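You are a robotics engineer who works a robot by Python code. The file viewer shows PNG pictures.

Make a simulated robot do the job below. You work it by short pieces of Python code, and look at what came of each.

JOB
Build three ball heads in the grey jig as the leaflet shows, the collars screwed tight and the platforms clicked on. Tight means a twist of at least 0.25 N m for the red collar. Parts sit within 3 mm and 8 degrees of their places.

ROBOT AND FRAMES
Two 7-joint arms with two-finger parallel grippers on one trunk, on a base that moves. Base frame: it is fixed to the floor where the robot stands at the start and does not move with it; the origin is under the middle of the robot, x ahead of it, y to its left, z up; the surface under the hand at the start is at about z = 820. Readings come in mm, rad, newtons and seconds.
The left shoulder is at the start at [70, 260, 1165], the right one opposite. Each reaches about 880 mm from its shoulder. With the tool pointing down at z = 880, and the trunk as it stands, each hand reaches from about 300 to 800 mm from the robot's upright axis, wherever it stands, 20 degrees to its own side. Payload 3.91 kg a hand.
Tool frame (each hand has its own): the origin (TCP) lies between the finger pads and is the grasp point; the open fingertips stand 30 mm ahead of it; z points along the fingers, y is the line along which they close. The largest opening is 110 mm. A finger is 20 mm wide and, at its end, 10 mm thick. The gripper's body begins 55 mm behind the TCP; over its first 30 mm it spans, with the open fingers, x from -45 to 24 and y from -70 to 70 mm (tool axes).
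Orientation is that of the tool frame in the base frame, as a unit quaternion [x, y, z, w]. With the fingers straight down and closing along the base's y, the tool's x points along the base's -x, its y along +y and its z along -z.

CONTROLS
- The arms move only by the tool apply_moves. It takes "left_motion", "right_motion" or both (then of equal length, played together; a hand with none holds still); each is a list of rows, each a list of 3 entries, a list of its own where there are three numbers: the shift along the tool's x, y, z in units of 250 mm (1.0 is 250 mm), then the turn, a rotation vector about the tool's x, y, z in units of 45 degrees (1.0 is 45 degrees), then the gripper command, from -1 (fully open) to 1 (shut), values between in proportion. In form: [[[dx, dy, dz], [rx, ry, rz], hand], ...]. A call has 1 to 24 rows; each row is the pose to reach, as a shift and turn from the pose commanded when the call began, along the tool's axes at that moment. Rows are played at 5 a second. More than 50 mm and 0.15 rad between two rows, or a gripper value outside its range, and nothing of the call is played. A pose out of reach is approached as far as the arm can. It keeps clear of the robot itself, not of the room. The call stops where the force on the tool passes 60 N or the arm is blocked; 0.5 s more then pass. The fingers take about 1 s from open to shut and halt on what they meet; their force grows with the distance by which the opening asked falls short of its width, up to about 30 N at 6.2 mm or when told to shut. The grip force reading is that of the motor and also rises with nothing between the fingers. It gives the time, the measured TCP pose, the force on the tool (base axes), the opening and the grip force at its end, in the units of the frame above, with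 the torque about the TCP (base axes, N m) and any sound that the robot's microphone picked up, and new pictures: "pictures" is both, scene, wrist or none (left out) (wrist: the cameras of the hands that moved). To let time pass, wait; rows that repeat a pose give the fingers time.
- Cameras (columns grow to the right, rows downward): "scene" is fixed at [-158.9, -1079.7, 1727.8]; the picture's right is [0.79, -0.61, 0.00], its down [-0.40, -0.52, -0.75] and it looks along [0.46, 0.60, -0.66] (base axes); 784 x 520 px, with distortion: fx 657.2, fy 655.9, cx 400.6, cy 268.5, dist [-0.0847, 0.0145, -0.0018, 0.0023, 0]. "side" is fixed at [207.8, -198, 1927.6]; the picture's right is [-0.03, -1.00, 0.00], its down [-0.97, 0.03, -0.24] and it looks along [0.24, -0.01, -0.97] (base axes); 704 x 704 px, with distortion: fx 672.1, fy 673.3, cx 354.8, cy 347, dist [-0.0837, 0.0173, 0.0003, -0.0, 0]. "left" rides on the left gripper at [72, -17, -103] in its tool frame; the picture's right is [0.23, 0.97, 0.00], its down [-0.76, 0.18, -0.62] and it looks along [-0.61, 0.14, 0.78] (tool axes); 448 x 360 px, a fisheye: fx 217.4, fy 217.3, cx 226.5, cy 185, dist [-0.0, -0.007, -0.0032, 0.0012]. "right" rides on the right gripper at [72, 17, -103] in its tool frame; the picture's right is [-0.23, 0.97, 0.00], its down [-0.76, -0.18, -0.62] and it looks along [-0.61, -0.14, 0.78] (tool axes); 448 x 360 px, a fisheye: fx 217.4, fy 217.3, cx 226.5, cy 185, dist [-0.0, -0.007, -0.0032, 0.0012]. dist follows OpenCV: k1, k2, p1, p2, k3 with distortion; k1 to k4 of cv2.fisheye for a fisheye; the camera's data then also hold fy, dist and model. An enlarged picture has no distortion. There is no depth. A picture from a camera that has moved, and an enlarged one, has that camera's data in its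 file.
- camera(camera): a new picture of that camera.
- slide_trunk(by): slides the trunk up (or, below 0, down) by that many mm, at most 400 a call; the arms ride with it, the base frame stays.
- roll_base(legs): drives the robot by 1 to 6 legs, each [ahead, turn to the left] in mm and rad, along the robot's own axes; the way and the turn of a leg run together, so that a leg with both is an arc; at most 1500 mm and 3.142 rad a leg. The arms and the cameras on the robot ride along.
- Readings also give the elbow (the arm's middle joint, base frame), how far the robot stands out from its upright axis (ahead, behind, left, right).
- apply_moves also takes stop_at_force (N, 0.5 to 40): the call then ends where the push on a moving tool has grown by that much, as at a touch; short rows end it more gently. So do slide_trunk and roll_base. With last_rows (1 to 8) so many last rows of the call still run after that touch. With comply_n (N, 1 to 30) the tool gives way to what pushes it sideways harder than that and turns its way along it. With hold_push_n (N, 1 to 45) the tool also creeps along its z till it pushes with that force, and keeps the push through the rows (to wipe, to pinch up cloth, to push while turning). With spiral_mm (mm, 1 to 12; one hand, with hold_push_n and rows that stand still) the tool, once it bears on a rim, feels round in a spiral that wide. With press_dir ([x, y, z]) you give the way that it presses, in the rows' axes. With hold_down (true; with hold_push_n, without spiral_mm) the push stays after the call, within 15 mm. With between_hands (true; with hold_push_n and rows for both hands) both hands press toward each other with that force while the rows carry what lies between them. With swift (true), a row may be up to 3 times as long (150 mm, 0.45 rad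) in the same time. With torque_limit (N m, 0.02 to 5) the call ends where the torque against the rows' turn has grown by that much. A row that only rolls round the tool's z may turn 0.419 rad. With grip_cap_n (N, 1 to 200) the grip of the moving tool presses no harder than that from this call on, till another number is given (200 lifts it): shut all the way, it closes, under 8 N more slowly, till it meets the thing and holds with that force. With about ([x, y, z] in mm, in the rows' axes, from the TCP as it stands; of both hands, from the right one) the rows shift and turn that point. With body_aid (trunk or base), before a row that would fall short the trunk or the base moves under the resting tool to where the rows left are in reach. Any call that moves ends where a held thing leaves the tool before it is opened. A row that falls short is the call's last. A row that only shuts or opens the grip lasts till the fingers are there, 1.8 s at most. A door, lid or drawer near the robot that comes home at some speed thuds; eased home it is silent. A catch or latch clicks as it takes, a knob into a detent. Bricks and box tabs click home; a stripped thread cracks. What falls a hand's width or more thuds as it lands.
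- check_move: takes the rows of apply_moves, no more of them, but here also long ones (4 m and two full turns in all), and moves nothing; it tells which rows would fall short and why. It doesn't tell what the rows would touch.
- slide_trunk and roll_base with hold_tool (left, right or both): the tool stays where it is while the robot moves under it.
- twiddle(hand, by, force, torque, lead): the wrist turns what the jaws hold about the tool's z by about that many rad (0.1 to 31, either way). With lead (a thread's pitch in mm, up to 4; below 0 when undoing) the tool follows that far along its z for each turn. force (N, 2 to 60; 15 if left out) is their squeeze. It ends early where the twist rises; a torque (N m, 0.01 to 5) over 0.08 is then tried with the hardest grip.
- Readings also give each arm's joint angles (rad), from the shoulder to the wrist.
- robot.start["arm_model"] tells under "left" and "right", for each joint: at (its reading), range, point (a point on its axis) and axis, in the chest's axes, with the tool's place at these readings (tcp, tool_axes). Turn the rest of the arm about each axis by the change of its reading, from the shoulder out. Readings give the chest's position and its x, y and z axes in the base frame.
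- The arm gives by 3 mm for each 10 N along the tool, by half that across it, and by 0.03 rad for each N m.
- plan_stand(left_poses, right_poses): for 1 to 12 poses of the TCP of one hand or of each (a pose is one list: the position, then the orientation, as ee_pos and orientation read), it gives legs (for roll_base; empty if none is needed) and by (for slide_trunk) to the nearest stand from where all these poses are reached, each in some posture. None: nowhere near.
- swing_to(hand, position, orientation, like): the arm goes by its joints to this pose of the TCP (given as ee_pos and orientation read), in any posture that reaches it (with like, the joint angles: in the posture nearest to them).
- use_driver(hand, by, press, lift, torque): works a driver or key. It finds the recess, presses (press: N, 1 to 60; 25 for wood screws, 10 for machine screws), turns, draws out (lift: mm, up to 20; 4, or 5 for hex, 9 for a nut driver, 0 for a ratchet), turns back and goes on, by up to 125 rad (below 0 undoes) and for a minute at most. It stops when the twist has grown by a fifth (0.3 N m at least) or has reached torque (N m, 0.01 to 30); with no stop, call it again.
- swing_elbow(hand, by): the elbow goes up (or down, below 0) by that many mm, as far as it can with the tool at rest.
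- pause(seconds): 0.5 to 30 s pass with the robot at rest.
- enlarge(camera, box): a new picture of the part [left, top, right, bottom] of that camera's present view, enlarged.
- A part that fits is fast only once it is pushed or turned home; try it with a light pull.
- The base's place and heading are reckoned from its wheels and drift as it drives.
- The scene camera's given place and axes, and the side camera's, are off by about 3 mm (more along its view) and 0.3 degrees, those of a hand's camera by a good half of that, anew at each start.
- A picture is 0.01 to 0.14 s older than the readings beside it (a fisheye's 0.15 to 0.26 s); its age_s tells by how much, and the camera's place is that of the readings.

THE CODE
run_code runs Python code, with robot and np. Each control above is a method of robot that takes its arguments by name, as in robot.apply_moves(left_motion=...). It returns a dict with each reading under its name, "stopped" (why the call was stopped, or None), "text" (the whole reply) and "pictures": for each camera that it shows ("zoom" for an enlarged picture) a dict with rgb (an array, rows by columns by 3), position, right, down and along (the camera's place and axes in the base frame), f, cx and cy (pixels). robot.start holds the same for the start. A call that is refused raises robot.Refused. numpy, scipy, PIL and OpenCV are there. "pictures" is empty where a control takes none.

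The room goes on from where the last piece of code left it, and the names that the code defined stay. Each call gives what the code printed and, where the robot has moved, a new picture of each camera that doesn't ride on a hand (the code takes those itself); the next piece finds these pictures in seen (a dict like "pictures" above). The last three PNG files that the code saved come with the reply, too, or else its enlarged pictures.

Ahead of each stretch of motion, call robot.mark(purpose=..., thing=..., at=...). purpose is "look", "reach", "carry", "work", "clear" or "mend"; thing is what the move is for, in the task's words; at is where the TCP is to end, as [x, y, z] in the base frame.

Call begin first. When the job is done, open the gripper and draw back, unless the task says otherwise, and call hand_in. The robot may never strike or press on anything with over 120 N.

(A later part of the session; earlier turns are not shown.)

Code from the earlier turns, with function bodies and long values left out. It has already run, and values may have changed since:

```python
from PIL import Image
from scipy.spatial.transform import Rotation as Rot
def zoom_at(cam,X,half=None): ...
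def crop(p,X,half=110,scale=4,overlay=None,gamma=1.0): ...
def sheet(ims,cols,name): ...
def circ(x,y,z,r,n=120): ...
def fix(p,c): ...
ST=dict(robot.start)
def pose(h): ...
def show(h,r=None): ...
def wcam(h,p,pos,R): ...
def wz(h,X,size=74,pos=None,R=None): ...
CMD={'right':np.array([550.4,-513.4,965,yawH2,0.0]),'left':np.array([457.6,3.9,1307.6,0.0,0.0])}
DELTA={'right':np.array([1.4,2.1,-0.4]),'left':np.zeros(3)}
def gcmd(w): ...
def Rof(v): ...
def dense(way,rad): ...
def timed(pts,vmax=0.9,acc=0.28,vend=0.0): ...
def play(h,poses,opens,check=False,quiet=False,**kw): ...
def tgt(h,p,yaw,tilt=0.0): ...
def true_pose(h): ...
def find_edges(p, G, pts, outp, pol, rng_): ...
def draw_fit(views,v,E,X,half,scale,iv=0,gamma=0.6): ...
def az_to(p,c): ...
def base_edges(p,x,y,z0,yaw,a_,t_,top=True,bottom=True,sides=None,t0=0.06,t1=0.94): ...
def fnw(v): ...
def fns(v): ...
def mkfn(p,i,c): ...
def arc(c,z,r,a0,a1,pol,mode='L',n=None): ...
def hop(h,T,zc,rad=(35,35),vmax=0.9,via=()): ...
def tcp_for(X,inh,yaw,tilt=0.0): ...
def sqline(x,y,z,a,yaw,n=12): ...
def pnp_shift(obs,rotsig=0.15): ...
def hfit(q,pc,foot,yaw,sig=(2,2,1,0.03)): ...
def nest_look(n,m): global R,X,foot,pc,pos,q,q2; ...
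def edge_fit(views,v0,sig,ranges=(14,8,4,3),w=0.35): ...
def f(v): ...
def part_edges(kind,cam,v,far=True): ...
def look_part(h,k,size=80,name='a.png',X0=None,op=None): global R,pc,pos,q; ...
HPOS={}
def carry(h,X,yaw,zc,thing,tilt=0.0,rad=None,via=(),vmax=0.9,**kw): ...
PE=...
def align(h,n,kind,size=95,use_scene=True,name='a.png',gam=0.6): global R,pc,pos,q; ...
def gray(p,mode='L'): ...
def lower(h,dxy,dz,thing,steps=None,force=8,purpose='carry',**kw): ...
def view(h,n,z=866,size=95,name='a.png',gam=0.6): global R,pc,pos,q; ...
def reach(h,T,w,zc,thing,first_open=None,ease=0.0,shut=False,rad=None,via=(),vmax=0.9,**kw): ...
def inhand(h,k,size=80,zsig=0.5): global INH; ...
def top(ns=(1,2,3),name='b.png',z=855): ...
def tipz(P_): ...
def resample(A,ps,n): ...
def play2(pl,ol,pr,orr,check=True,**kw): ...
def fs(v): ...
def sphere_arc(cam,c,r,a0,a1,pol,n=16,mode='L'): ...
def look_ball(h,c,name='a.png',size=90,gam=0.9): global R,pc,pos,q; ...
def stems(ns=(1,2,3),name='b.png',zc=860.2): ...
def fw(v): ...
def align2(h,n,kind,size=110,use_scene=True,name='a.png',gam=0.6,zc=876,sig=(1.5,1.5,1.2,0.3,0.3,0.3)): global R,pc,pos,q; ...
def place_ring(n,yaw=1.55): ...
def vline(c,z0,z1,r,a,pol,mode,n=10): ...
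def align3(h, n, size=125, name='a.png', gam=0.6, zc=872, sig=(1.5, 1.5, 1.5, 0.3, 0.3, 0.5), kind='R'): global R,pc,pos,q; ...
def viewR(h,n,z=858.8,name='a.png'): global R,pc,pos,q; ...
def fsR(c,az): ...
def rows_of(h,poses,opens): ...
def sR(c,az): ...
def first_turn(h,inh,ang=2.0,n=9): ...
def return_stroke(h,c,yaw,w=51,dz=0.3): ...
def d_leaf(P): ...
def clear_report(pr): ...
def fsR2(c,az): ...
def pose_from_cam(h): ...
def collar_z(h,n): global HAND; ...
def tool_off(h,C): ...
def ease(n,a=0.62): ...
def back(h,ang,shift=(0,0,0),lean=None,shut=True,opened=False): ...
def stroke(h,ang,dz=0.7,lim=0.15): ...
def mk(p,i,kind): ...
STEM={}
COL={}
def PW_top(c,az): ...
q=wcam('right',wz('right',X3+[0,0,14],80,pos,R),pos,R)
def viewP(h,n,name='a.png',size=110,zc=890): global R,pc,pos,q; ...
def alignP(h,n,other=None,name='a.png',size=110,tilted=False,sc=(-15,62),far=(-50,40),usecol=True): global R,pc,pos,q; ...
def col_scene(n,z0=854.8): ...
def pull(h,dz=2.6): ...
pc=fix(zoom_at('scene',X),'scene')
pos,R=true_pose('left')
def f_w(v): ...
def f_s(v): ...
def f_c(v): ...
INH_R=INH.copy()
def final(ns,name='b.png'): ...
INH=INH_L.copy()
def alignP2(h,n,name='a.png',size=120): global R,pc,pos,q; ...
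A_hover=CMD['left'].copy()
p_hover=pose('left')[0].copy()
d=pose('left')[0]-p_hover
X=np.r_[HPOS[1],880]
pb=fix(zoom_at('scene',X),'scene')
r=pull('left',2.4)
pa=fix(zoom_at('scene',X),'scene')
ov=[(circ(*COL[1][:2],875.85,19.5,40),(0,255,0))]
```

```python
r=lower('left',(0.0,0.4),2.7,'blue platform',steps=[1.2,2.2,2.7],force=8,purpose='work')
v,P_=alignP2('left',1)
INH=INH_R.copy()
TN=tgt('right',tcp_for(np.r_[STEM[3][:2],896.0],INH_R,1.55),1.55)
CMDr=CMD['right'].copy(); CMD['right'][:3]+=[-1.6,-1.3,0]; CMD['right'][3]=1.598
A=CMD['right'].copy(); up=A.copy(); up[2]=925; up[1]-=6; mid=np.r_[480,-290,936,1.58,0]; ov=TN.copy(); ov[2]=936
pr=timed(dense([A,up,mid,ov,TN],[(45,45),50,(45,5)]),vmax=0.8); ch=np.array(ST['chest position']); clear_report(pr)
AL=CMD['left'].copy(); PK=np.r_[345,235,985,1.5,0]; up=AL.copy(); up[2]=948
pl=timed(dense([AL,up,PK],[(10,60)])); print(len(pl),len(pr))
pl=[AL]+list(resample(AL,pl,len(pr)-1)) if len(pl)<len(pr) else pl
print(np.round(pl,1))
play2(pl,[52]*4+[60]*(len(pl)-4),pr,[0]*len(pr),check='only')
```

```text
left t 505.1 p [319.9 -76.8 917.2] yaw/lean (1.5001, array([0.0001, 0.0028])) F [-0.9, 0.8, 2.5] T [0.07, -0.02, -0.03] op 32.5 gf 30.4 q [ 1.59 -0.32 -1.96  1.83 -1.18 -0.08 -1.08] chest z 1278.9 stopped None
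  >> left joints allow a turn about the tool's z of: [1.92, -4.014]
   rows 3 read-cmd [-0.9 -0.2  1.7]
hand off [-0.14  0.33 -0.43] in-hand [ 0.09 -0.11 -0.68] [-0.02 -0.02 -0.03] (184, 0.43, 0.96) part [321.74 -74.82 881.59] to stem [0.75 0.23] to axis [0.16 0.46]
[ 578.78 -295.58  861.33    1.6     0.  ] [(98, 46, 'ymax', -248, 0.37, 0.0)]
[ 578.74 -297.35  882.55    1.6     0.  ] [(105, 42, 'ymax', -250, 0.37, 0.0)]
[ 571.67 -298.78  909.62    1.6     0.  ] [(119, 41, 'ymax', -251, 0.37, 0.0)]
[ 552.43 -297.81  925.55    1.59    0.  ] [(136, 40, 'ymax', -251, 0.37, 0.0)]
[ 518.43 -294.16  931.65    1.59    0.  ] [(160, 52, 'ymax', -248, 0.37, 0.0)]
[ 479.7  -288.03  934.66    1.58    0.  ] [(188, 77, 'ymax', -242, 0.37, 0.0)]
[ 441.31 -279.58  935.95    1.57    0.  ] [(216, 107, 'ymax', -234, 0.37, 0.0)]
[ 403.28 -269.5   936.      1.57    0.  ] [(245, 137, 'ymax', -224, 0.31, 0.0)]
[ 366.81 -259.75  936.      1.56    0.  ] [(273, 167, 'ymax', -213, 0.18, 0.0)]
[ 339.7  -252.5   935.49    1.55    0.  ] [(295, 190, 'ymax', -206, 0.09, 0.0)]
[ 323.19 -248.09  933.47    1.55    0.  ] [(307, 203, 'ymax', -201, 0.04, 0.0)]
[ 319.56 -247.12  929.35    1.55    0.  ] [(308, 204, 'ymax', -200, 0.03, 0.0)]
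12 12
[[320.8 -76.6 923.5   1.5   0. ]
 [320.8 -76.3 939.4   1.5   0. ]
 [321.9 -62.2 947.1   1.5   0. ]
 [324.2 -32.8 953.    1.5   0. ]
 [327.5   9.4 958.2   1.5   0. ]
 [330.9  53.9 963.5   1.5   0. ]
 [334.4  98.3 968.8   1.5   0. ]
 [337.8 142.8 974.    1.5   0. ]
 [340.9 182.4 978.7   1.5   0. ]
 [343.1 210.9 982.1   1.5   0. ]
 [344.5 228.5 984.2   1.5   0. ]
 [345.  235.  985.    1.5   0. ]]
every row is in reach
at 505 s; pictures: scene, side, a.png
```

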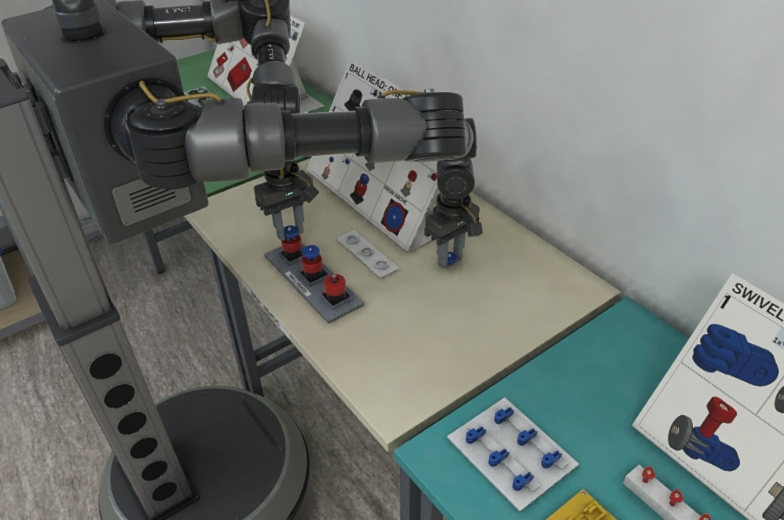

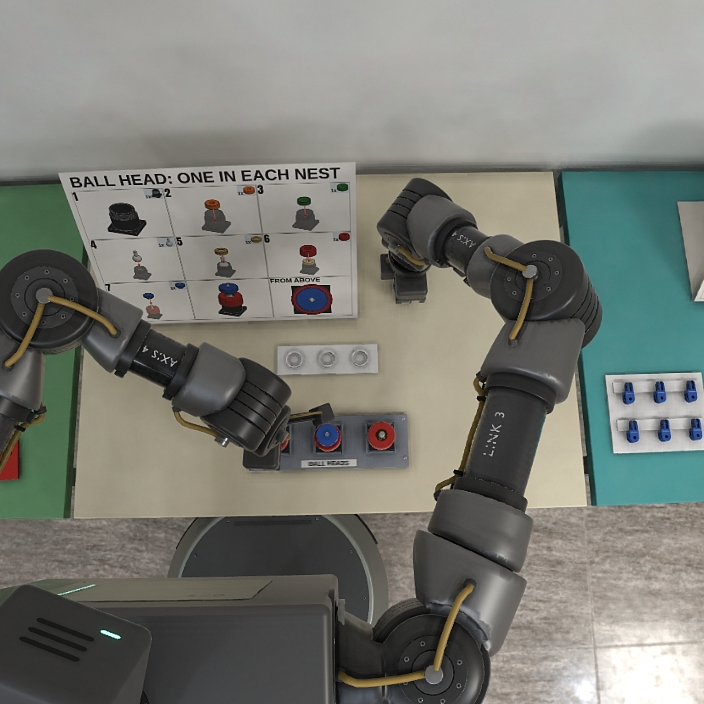

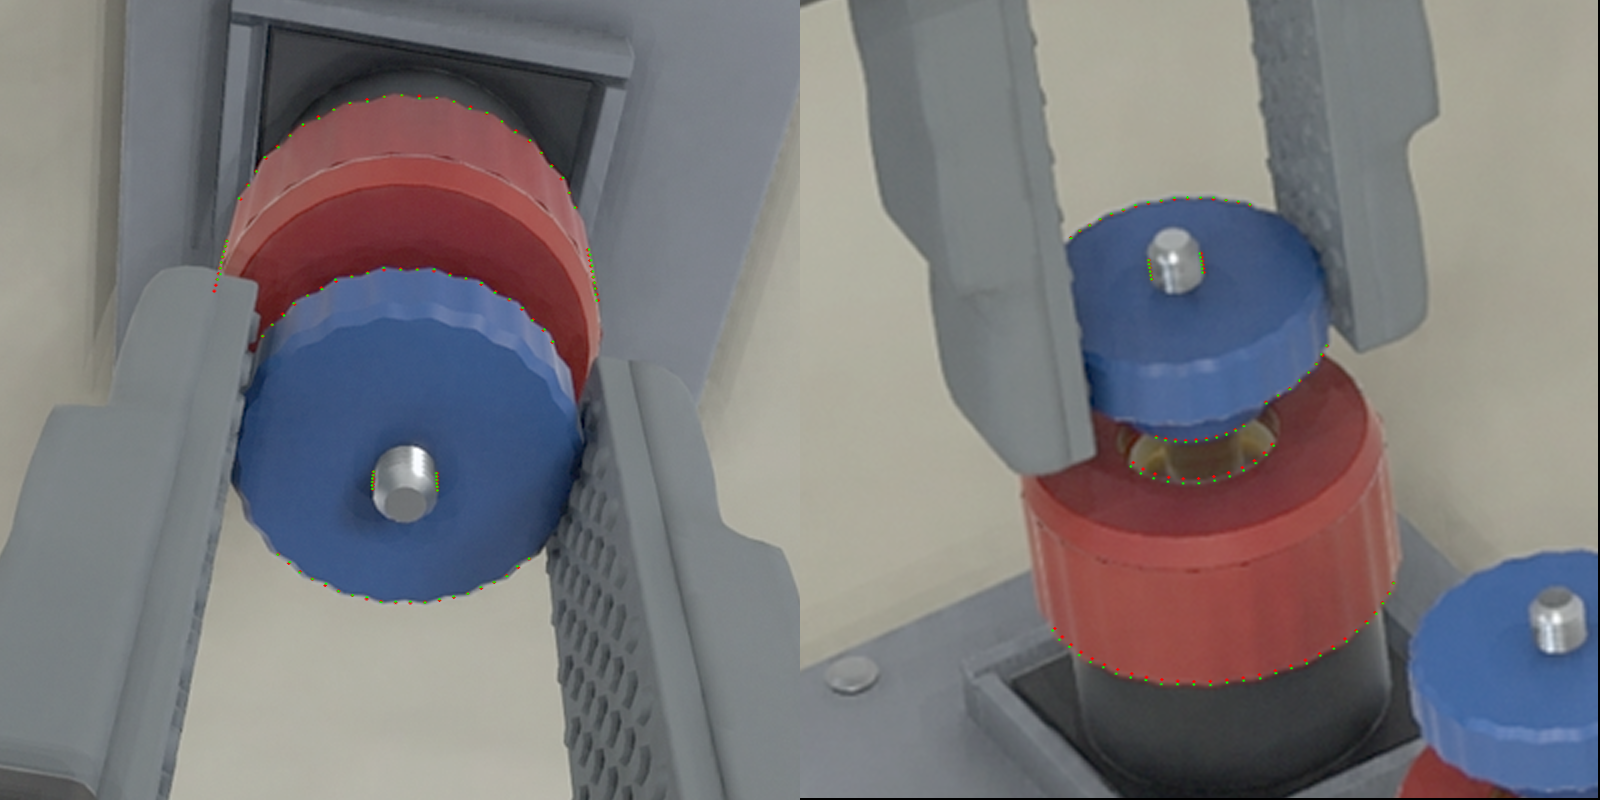

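```python
pl2=[AL,AL]+list(pl); pr2=[A]+list(resample(A,pr,len(pl2)-1))
robot.mark(purpose='carry',thing='blue platform',at=(TN[:3]+DELTA['right']).round(1).tolist())
r=play2(pl2,[52]*5+[60]*(len(pl2)-5),pr2,[0]*len(pr2),check=True)
INH=INH_R.copy()
if r is not None and r['stopped'] is None: v,P_=alignP2('right',3)
final((1,))
```

```text
left t 508.7 p [344.2 234.4 986. ] yaw/lean (1.5001, array([0.0001, 0.0028])) F [0.5, 0.4, 0.5] T [0.02, 0.03, -0.04] op 59.3 gf 0.1 q [ 1.79  0.59 -2.02  2.5  -1.23 -0.14 -1.36] chest z 1274.8 stopped None
  >> left joints allow a turn about the tool's z of: [1.571, -4.363] | right joints allow a turn about the tool's z of: [1.222, -4.712]
right t 508.7 p [ 318.9 -246.   930.6] yaw/lean (1.5482, array([-0.0043, -0.0014])) F [-0.4, 0.4, 0.4] T [0.01, -0.02, 0.0] op 32.8 gf 29.5 q [ 1.66  0.58 -2.14  2.49 -1.18 -0.36  1.84] chest z 1274.8 stopped None
read-cmd [-0.8 -0.6  1. ] [-0.7  1.1  1.3]
hand off [ 0.04  1.57 -0.1 ] in-hand [ 0.03  0.09 -0.26] [-0.02 -0.   -0.02] (199, 0.35, 1.0) part [ 321.08 -242.5   895.64] to stem [ 0.   -1.64] to axis [ 0.25 -1.7 ]
at 509 s; pictures: scene, side, a.png, b.png
```

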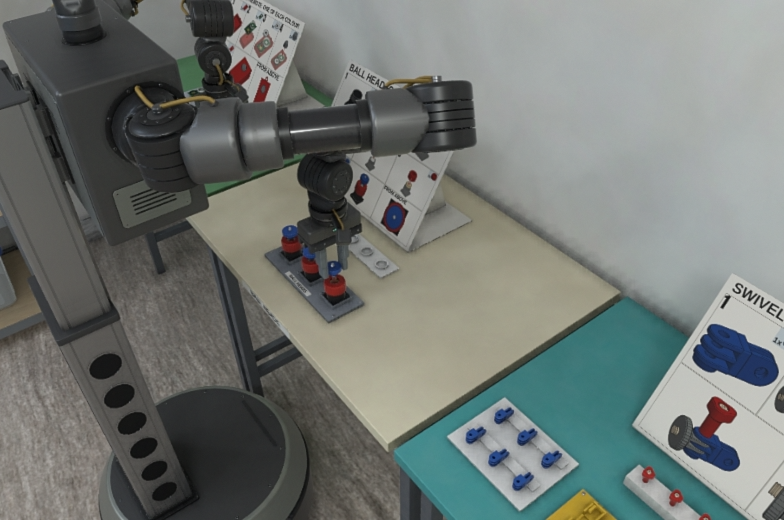

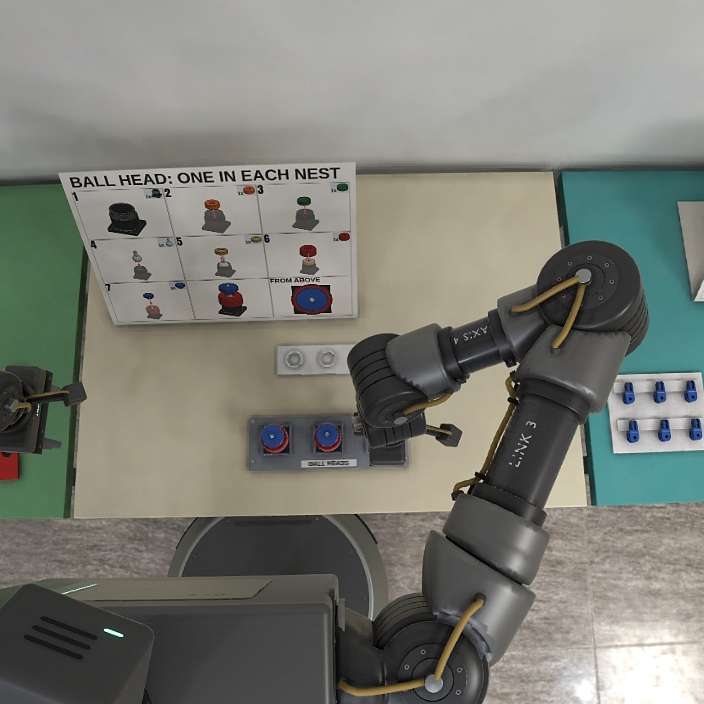

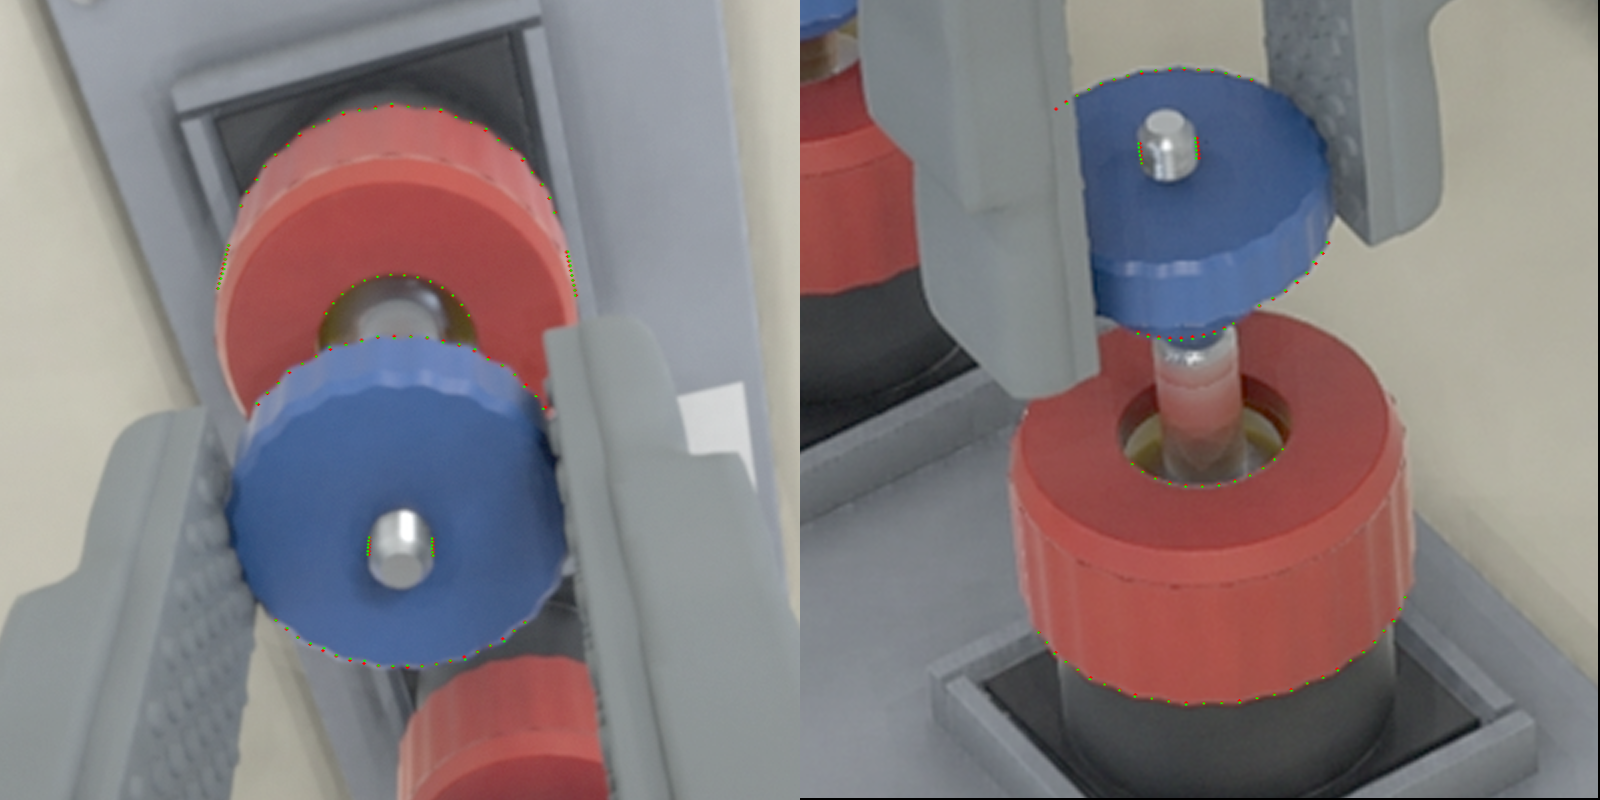

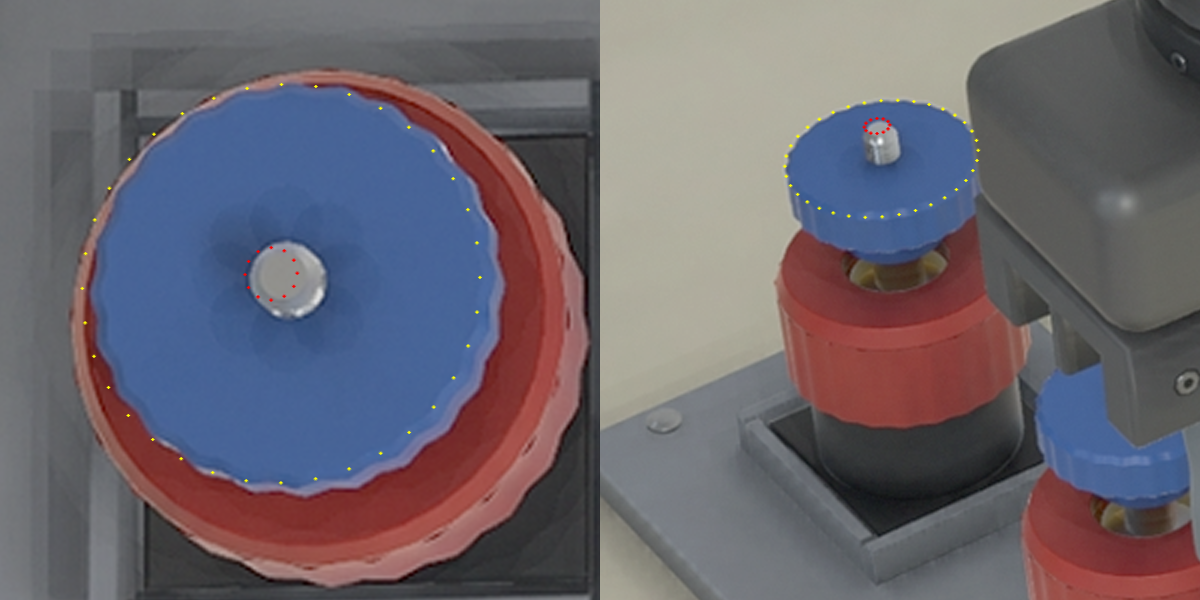

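```python
A_hover=CMD['right'].copy(); p_hover=pose('right')[0].copy()
r=lower('right',(0.1,-1.5),17.8,'blue platform',steps=[0.7,2.5,4.5,6,7.5,9,10.5,12,13.5,15,16.5,17.8],force=5)
d=pose('right')[0]-p_hover; print(d)
CMD['right']=A_hover+[0.1,-1.5,d[2] if r['stopped'] else -17.8,0,0]
v,P_=alignP2('right',3)
```

```text
right t 511.7 p [ 319.3 -248.5  915.9] yaw/lean (1.5482, array([-0.0043, -0.0014])) F [0.1, 0.6, -0.8] T [0.02, 0.0, -0.02] op 32.8 gf 30.2 q [ 1.62  0.59 -2.15  2.46 -1.17 -0.39  1.8 ] chest z 1274.7 stopped stopped in row 12 (right hand): the force on the tool changed by as much as was asked; the commanded pose now lies on the row's line, as far along as the tool got
  >> right joints allow a turn about the tool's z of: [1.222, -4.712] | heard: snap | stopped in row 12 (right hand): the force on the tool changed by as much as was asked; the commanded pose now lies on the row's line, as far along as the tool got
   rows 12 read-cmd [ -0.3  -1.4 -13.4]
[  0.4  -2.5 -14.7]
hand off [-0.26  0.94  0.67] in-hand [ 0.02 -0.1  -0.04] [ 0.02 -0.03 -0.02] (178, 0.45, 0.99) part [ 320.86 -244.83  881.94] to stem [0.22 0.69] to axis [0.47 0.63]
at 512 s; pictures: scene, side, a.png
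```

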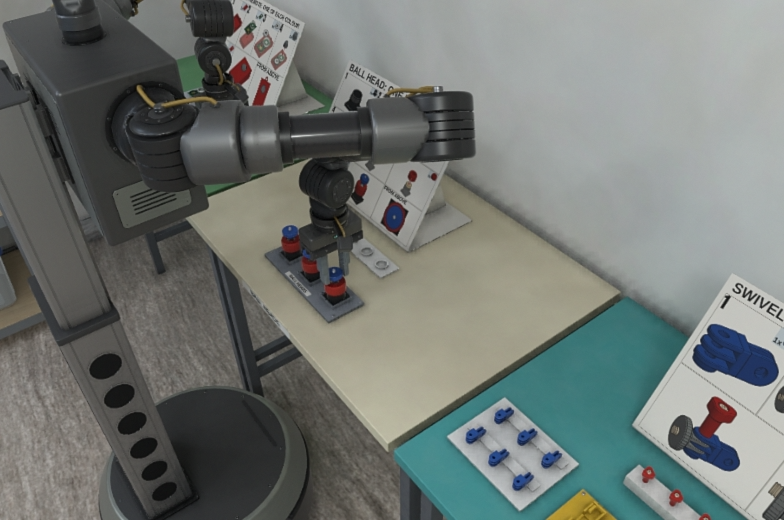

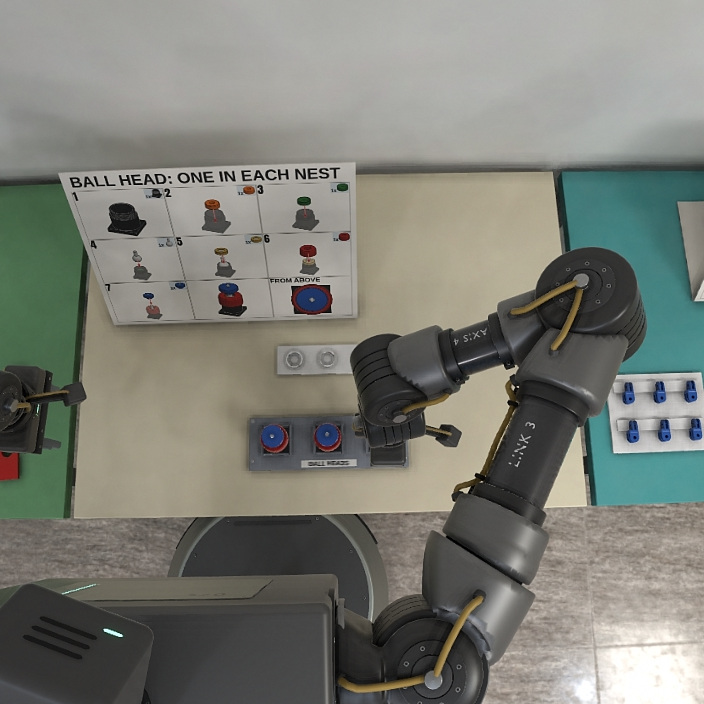

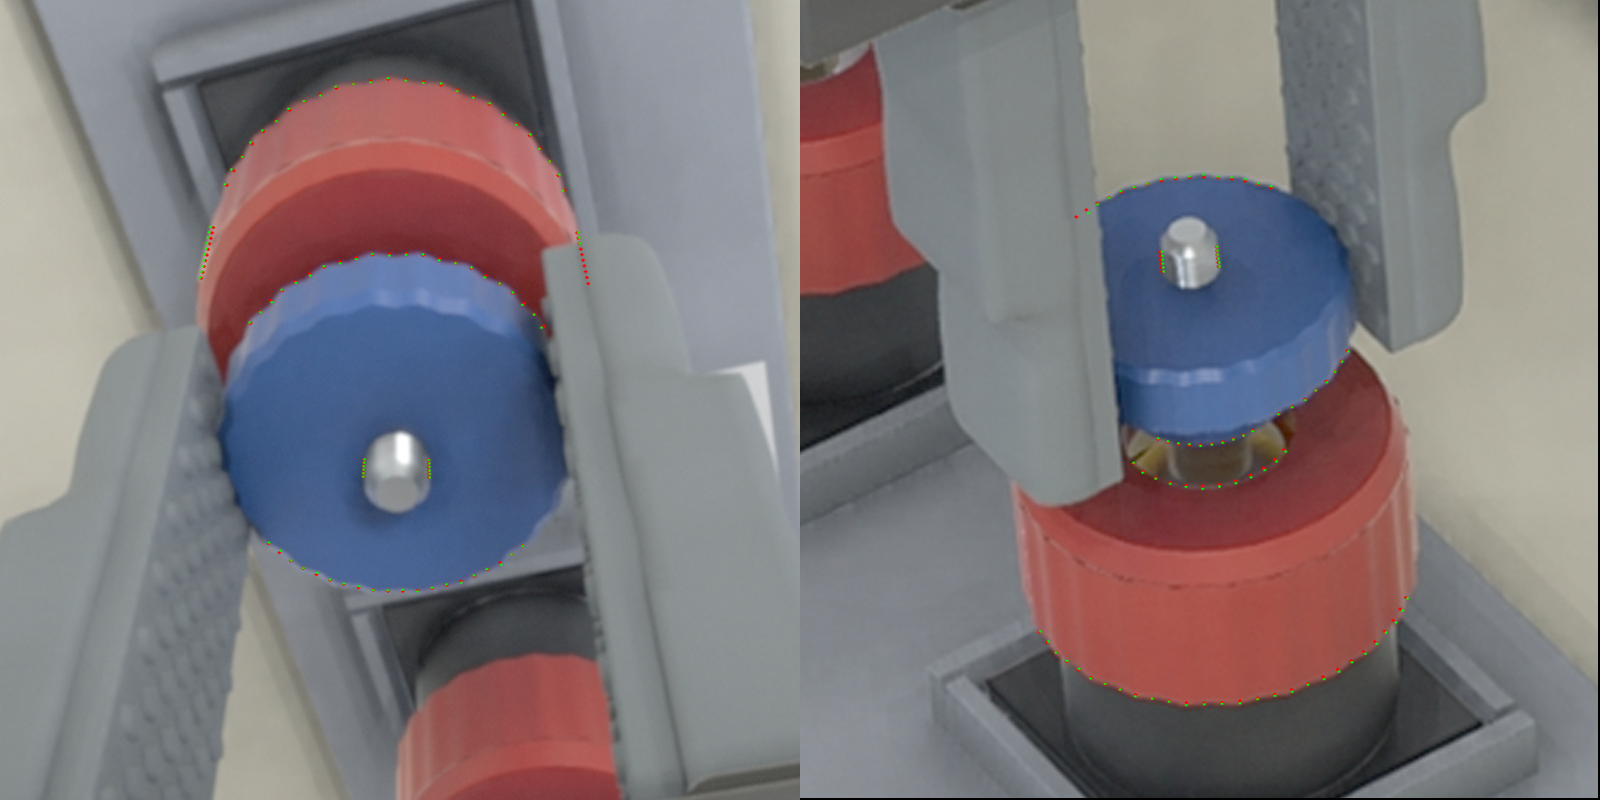

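```python
X=np.r_[HPOS[3],880]; pb=fix(zoom_at('scene',X),'scene')
r=pull('right',2.2)
pa=fix(zoom_at('scene',X),'scene')
ov=[(circ(*COL[3][:2],875.85,19.5,40),(0,255,0))]
sheet([crop(pb,X,66,6,gamma=.55,overlay=ov)[0],crop(pa,X,66,6,gamma=.55,overlay=ov)[0]],2,'a.png')
```

```text
right t 512.4 p [ 318.9 -249.3  918. ] yaw/lean (1.5482, array([-0.0028,  0.    ])) F [1.4, -1.1, -1.1] T [0.04, -0.05, 0.01] op 32.8 gf 30.1 q [ 1.62  0.59 -2.15  2.47 -1.17 -0.39  1.8 ] chest z 1274.8 stopped None
  >> right joints allow a turn about the tool's z of: [1.222, -4.712]
   rows 3 read-cmd [-0.8 -0.7  1.2]
at 512 s; pictures: scene, side, a.png
```

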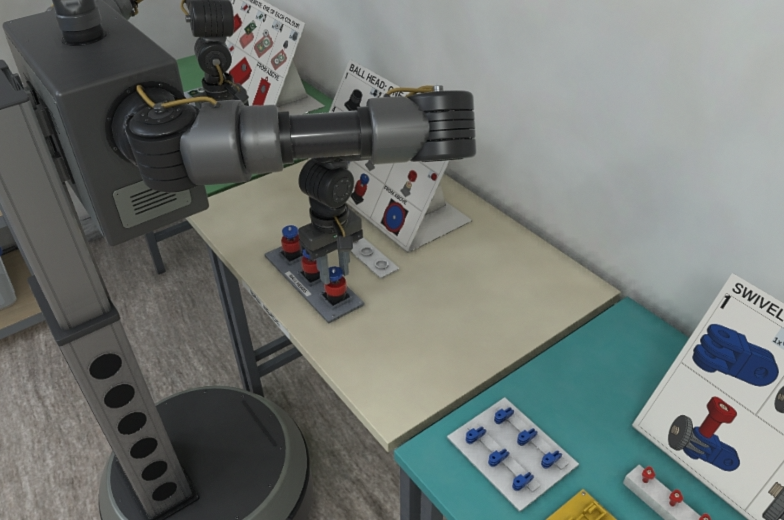

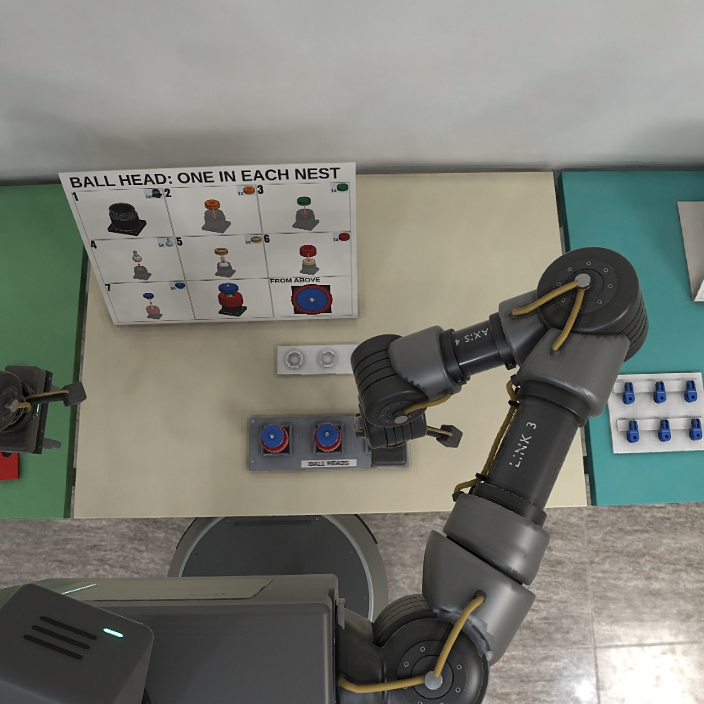

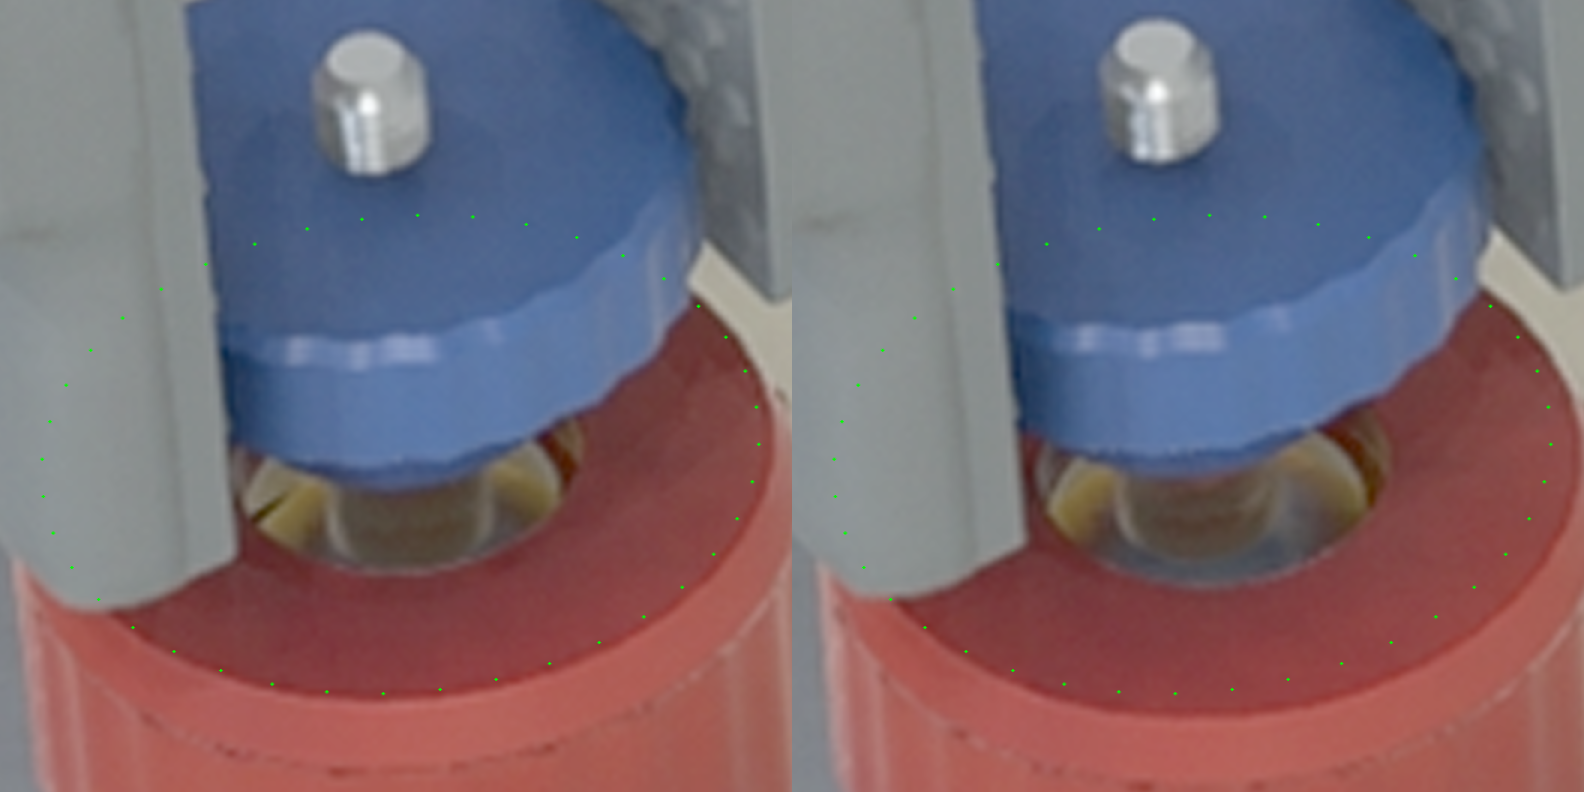

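```python
r=lower('right',(0.4,0.9),2.8,'blue platform',steps=[1.2,2.2,2.8],force=8,purpose='work')
v,P_=alignP2('right',3,name='b.png')
X=np.r_[HPOS[3],862]; pc=fix(zoom_at('scene',X),'scene')
ov=[(circ(*COL[3][:2],854.7,21.37,40),(0,255,0)),(circ(*COL[3][:2],875.75,19.5,40),(0,255,0)),(circ(*COL[3][:2],875.75,9.43,20),(0,255,0))]
Image.fromarray(crop(pc,X+[0,0,8],150,3,gamma=.55,overlay=ov)[0]).save('a.png')
```

```text
right t 513.1 p [ 321.2 -247.4  917. ] yaw/lean (1.5482, array([-0.0043, -0.0014])) F [0.5, 0.1, 2.5] T [-0.01, 0.01, 0.01] op 32.8 gf 30.6 q [ 1.62  0.59 -2.15  2.46 -1.17 -0.39  1.8 ] chest z 1274.9 stopped None
  >> right joints allow a turn about the tool's z of: [1.222, -4.712]
   rows 3 read-cmd [1.1 0.3 3. ]
hand off [-0.43  0.54  0.9 ] in-hand [ 0.02 -0.13  0.08] [ 0.03 -0.03 -0.01] (179, 0.66, 0.96) part [ 321.1  -244.34  881.68] to stem [-0.03  0.21] to axis [0.23 0.15]
at 513 s; pictures: scene, side, b.png, a.png
```

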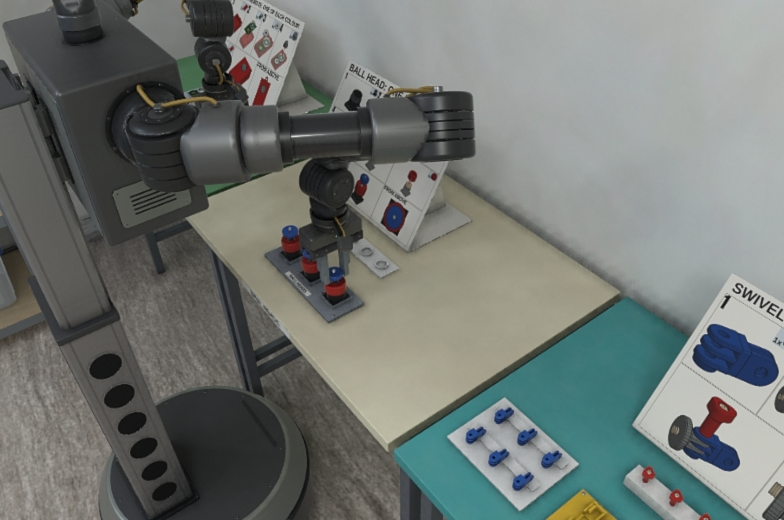

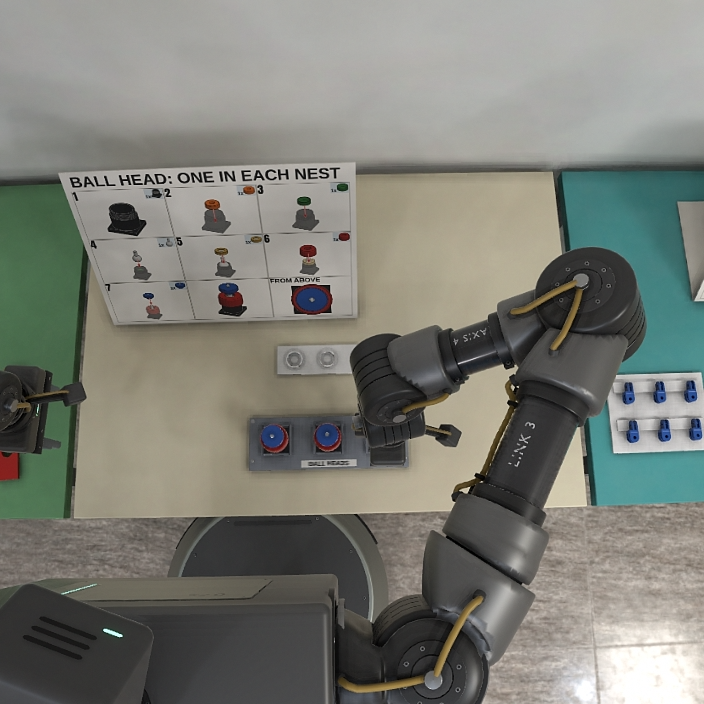

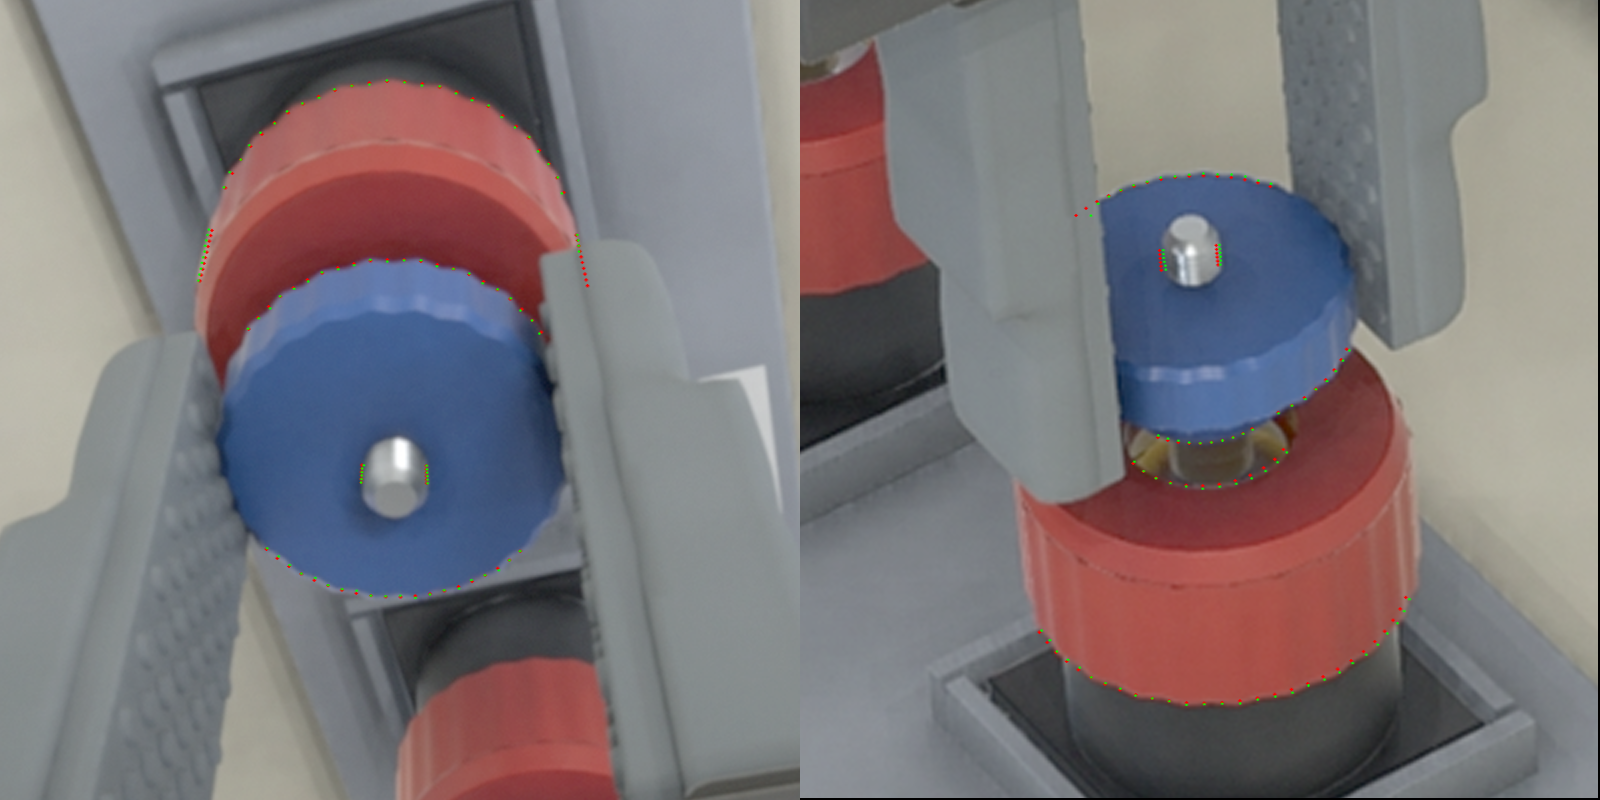

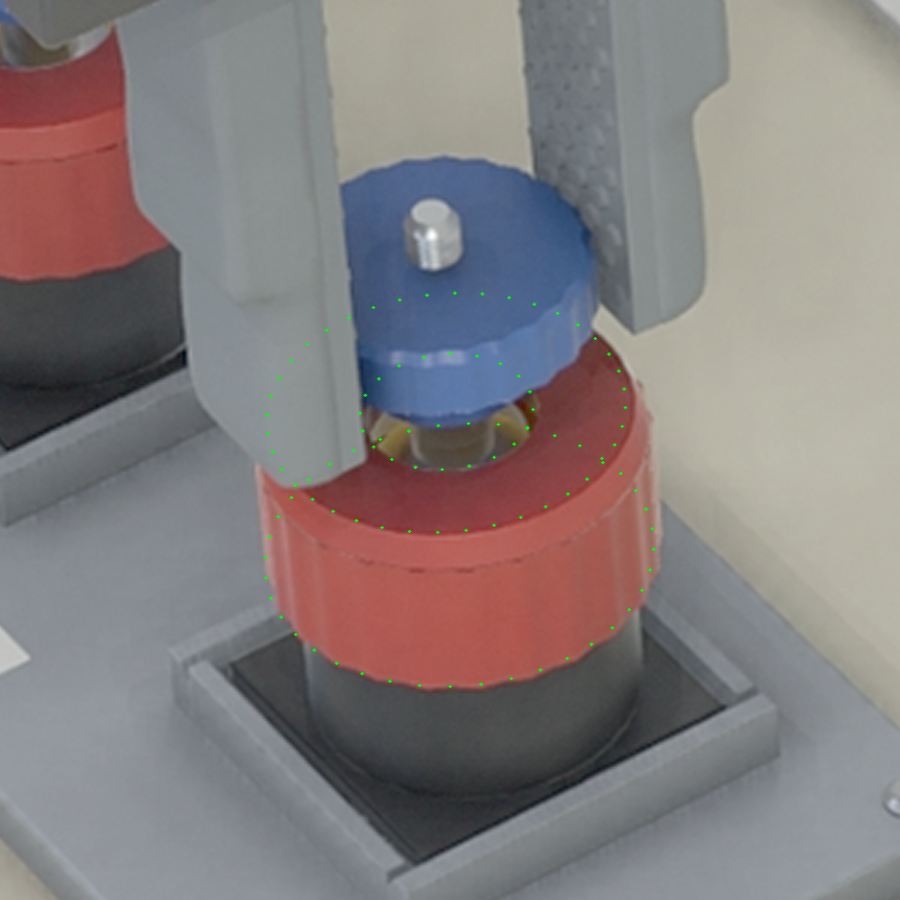

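```python
A=CMD['right'].copy(); up=A.copy(); up[2]=931; out=A.copy(); out[1]-=55; out[2]=938; PK=np.r_[375,-430,965,1.55,0]
ps=timed(dense([A,up,out,PK],[(9,15),(25,50)])); print(ps.round(1))
ps=[A]+list(ps)
robot.mark(purpose='clear',thing='blue platform',at=(PK[:3]+DELTA['right']).round(1).tolist())
r=play('right',ps,[54]*5+[60]*(len(ps)-5),check=True)
final((1,2,3),name='a.png')
for n_ in (1,2,3):
    X=np.r_[HPOS[n_],880]; ps_=fix(zoom_at('side',X),'side'); pc_=fix(zoom_at('scene',X),'scene')
    def f1(v):
        p=v[3:6]; az=az_to(ps_,p); c=v[:3]
        return [arc(c,c[2],21.37,az-60,az+60,-1,'R'),arc(p,p[2]+8.88,17,az-70,az+70,-1,'P'),arc(p,p[2]+16.3,16.53,az+110,az+250,-1,'P')]
    def f2(v):
        p=v[3:6]; az=az_to(pc_,p); c=v[:3]
        return [arc(c,c[2],21.37,az-70,az+50,-1,'R'),arc(p,p[2]+8.88,17,az+28,az+70,-1,'P'),arc(p,p[2]+8.88,17,az-70,az-28,-1,'P'),arc(p,p[2]+16.3,16.53,az+120,az+240,-1,'P')]
    v,E,st=edge_fit([(ps_,f1),(pc_,f2)],np.r_[COL[n_],COL[n_][:2],882],[1,1,1,2,2,2],ranges=(10,6,4,3))
    d=v[3:5]-v[:2]; print(n_,'collar',v[:3].round(1),'platform',v[3:].round(1),'off axis',d.round(2),'lean deg',round(float(np.degrees(np.linalg.norm(d)/34.5)),1),st)
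```

```text
[[ 320.1 -247.7  921.4    1.6    0. ]
 [ 320.1 -255.   931.1    1.6    0. ]
 [ 320.1 -277.9  934.8    1.6    0. ]
 [ 326.4 -312.8  940.5    1.6    0. ]
 [ 341.5 -352.3  948.5    1.6    0. ]
 [ 355.9 -385.7  955.6    1.6    0. ]
 [ 366.2 -409.7  960.7    1.6    0. ]
 [ 372.6 -424.5  963.8    1.6    0. ]
 [ 375.  -430.   965.     1.6    0. ]]
right t 516.1 p [ 374.4 -431.3  967. ] yaw/lean (1.5482, array([-0.0028,  0.    ])) F [-0.5, 0.9, 0.9] T [0.0, 0.01, -0.02] op 59.4 gf 0.2 q [ 1.87  1.19 -2.15  2.2  -1.26 -0.08  0.99] chest z 1274.2 stopped None
  >> right joints allow a turn about the tool's z of: [1.92, -4.014]
   rows 10 read-cmd [-0.6 -1.3  2. ]
1 collar [321.5 -74.7 854.7] platform [321.8 -75.2 882. ] off axis [ 0.27 -0.5 ] lean deg 0.9 (144, 0.28, 0.98)
2 collar [ 321.4 -159.1  854.7] platform [ 321.9 -159.5  882. ] off axis [ 0.52 -0.4 ] lean deg 1.1 (144, 0.33, 0.99)
3 collar [ 321.8 -244.5  854.5] platform [ 321.8 -245.1  882.1] off axis [ 0.02 -0.55] lean deg 0.9 (144, 0.42, 0.94)
at 516 s; pictures: scene, side, a.png
```

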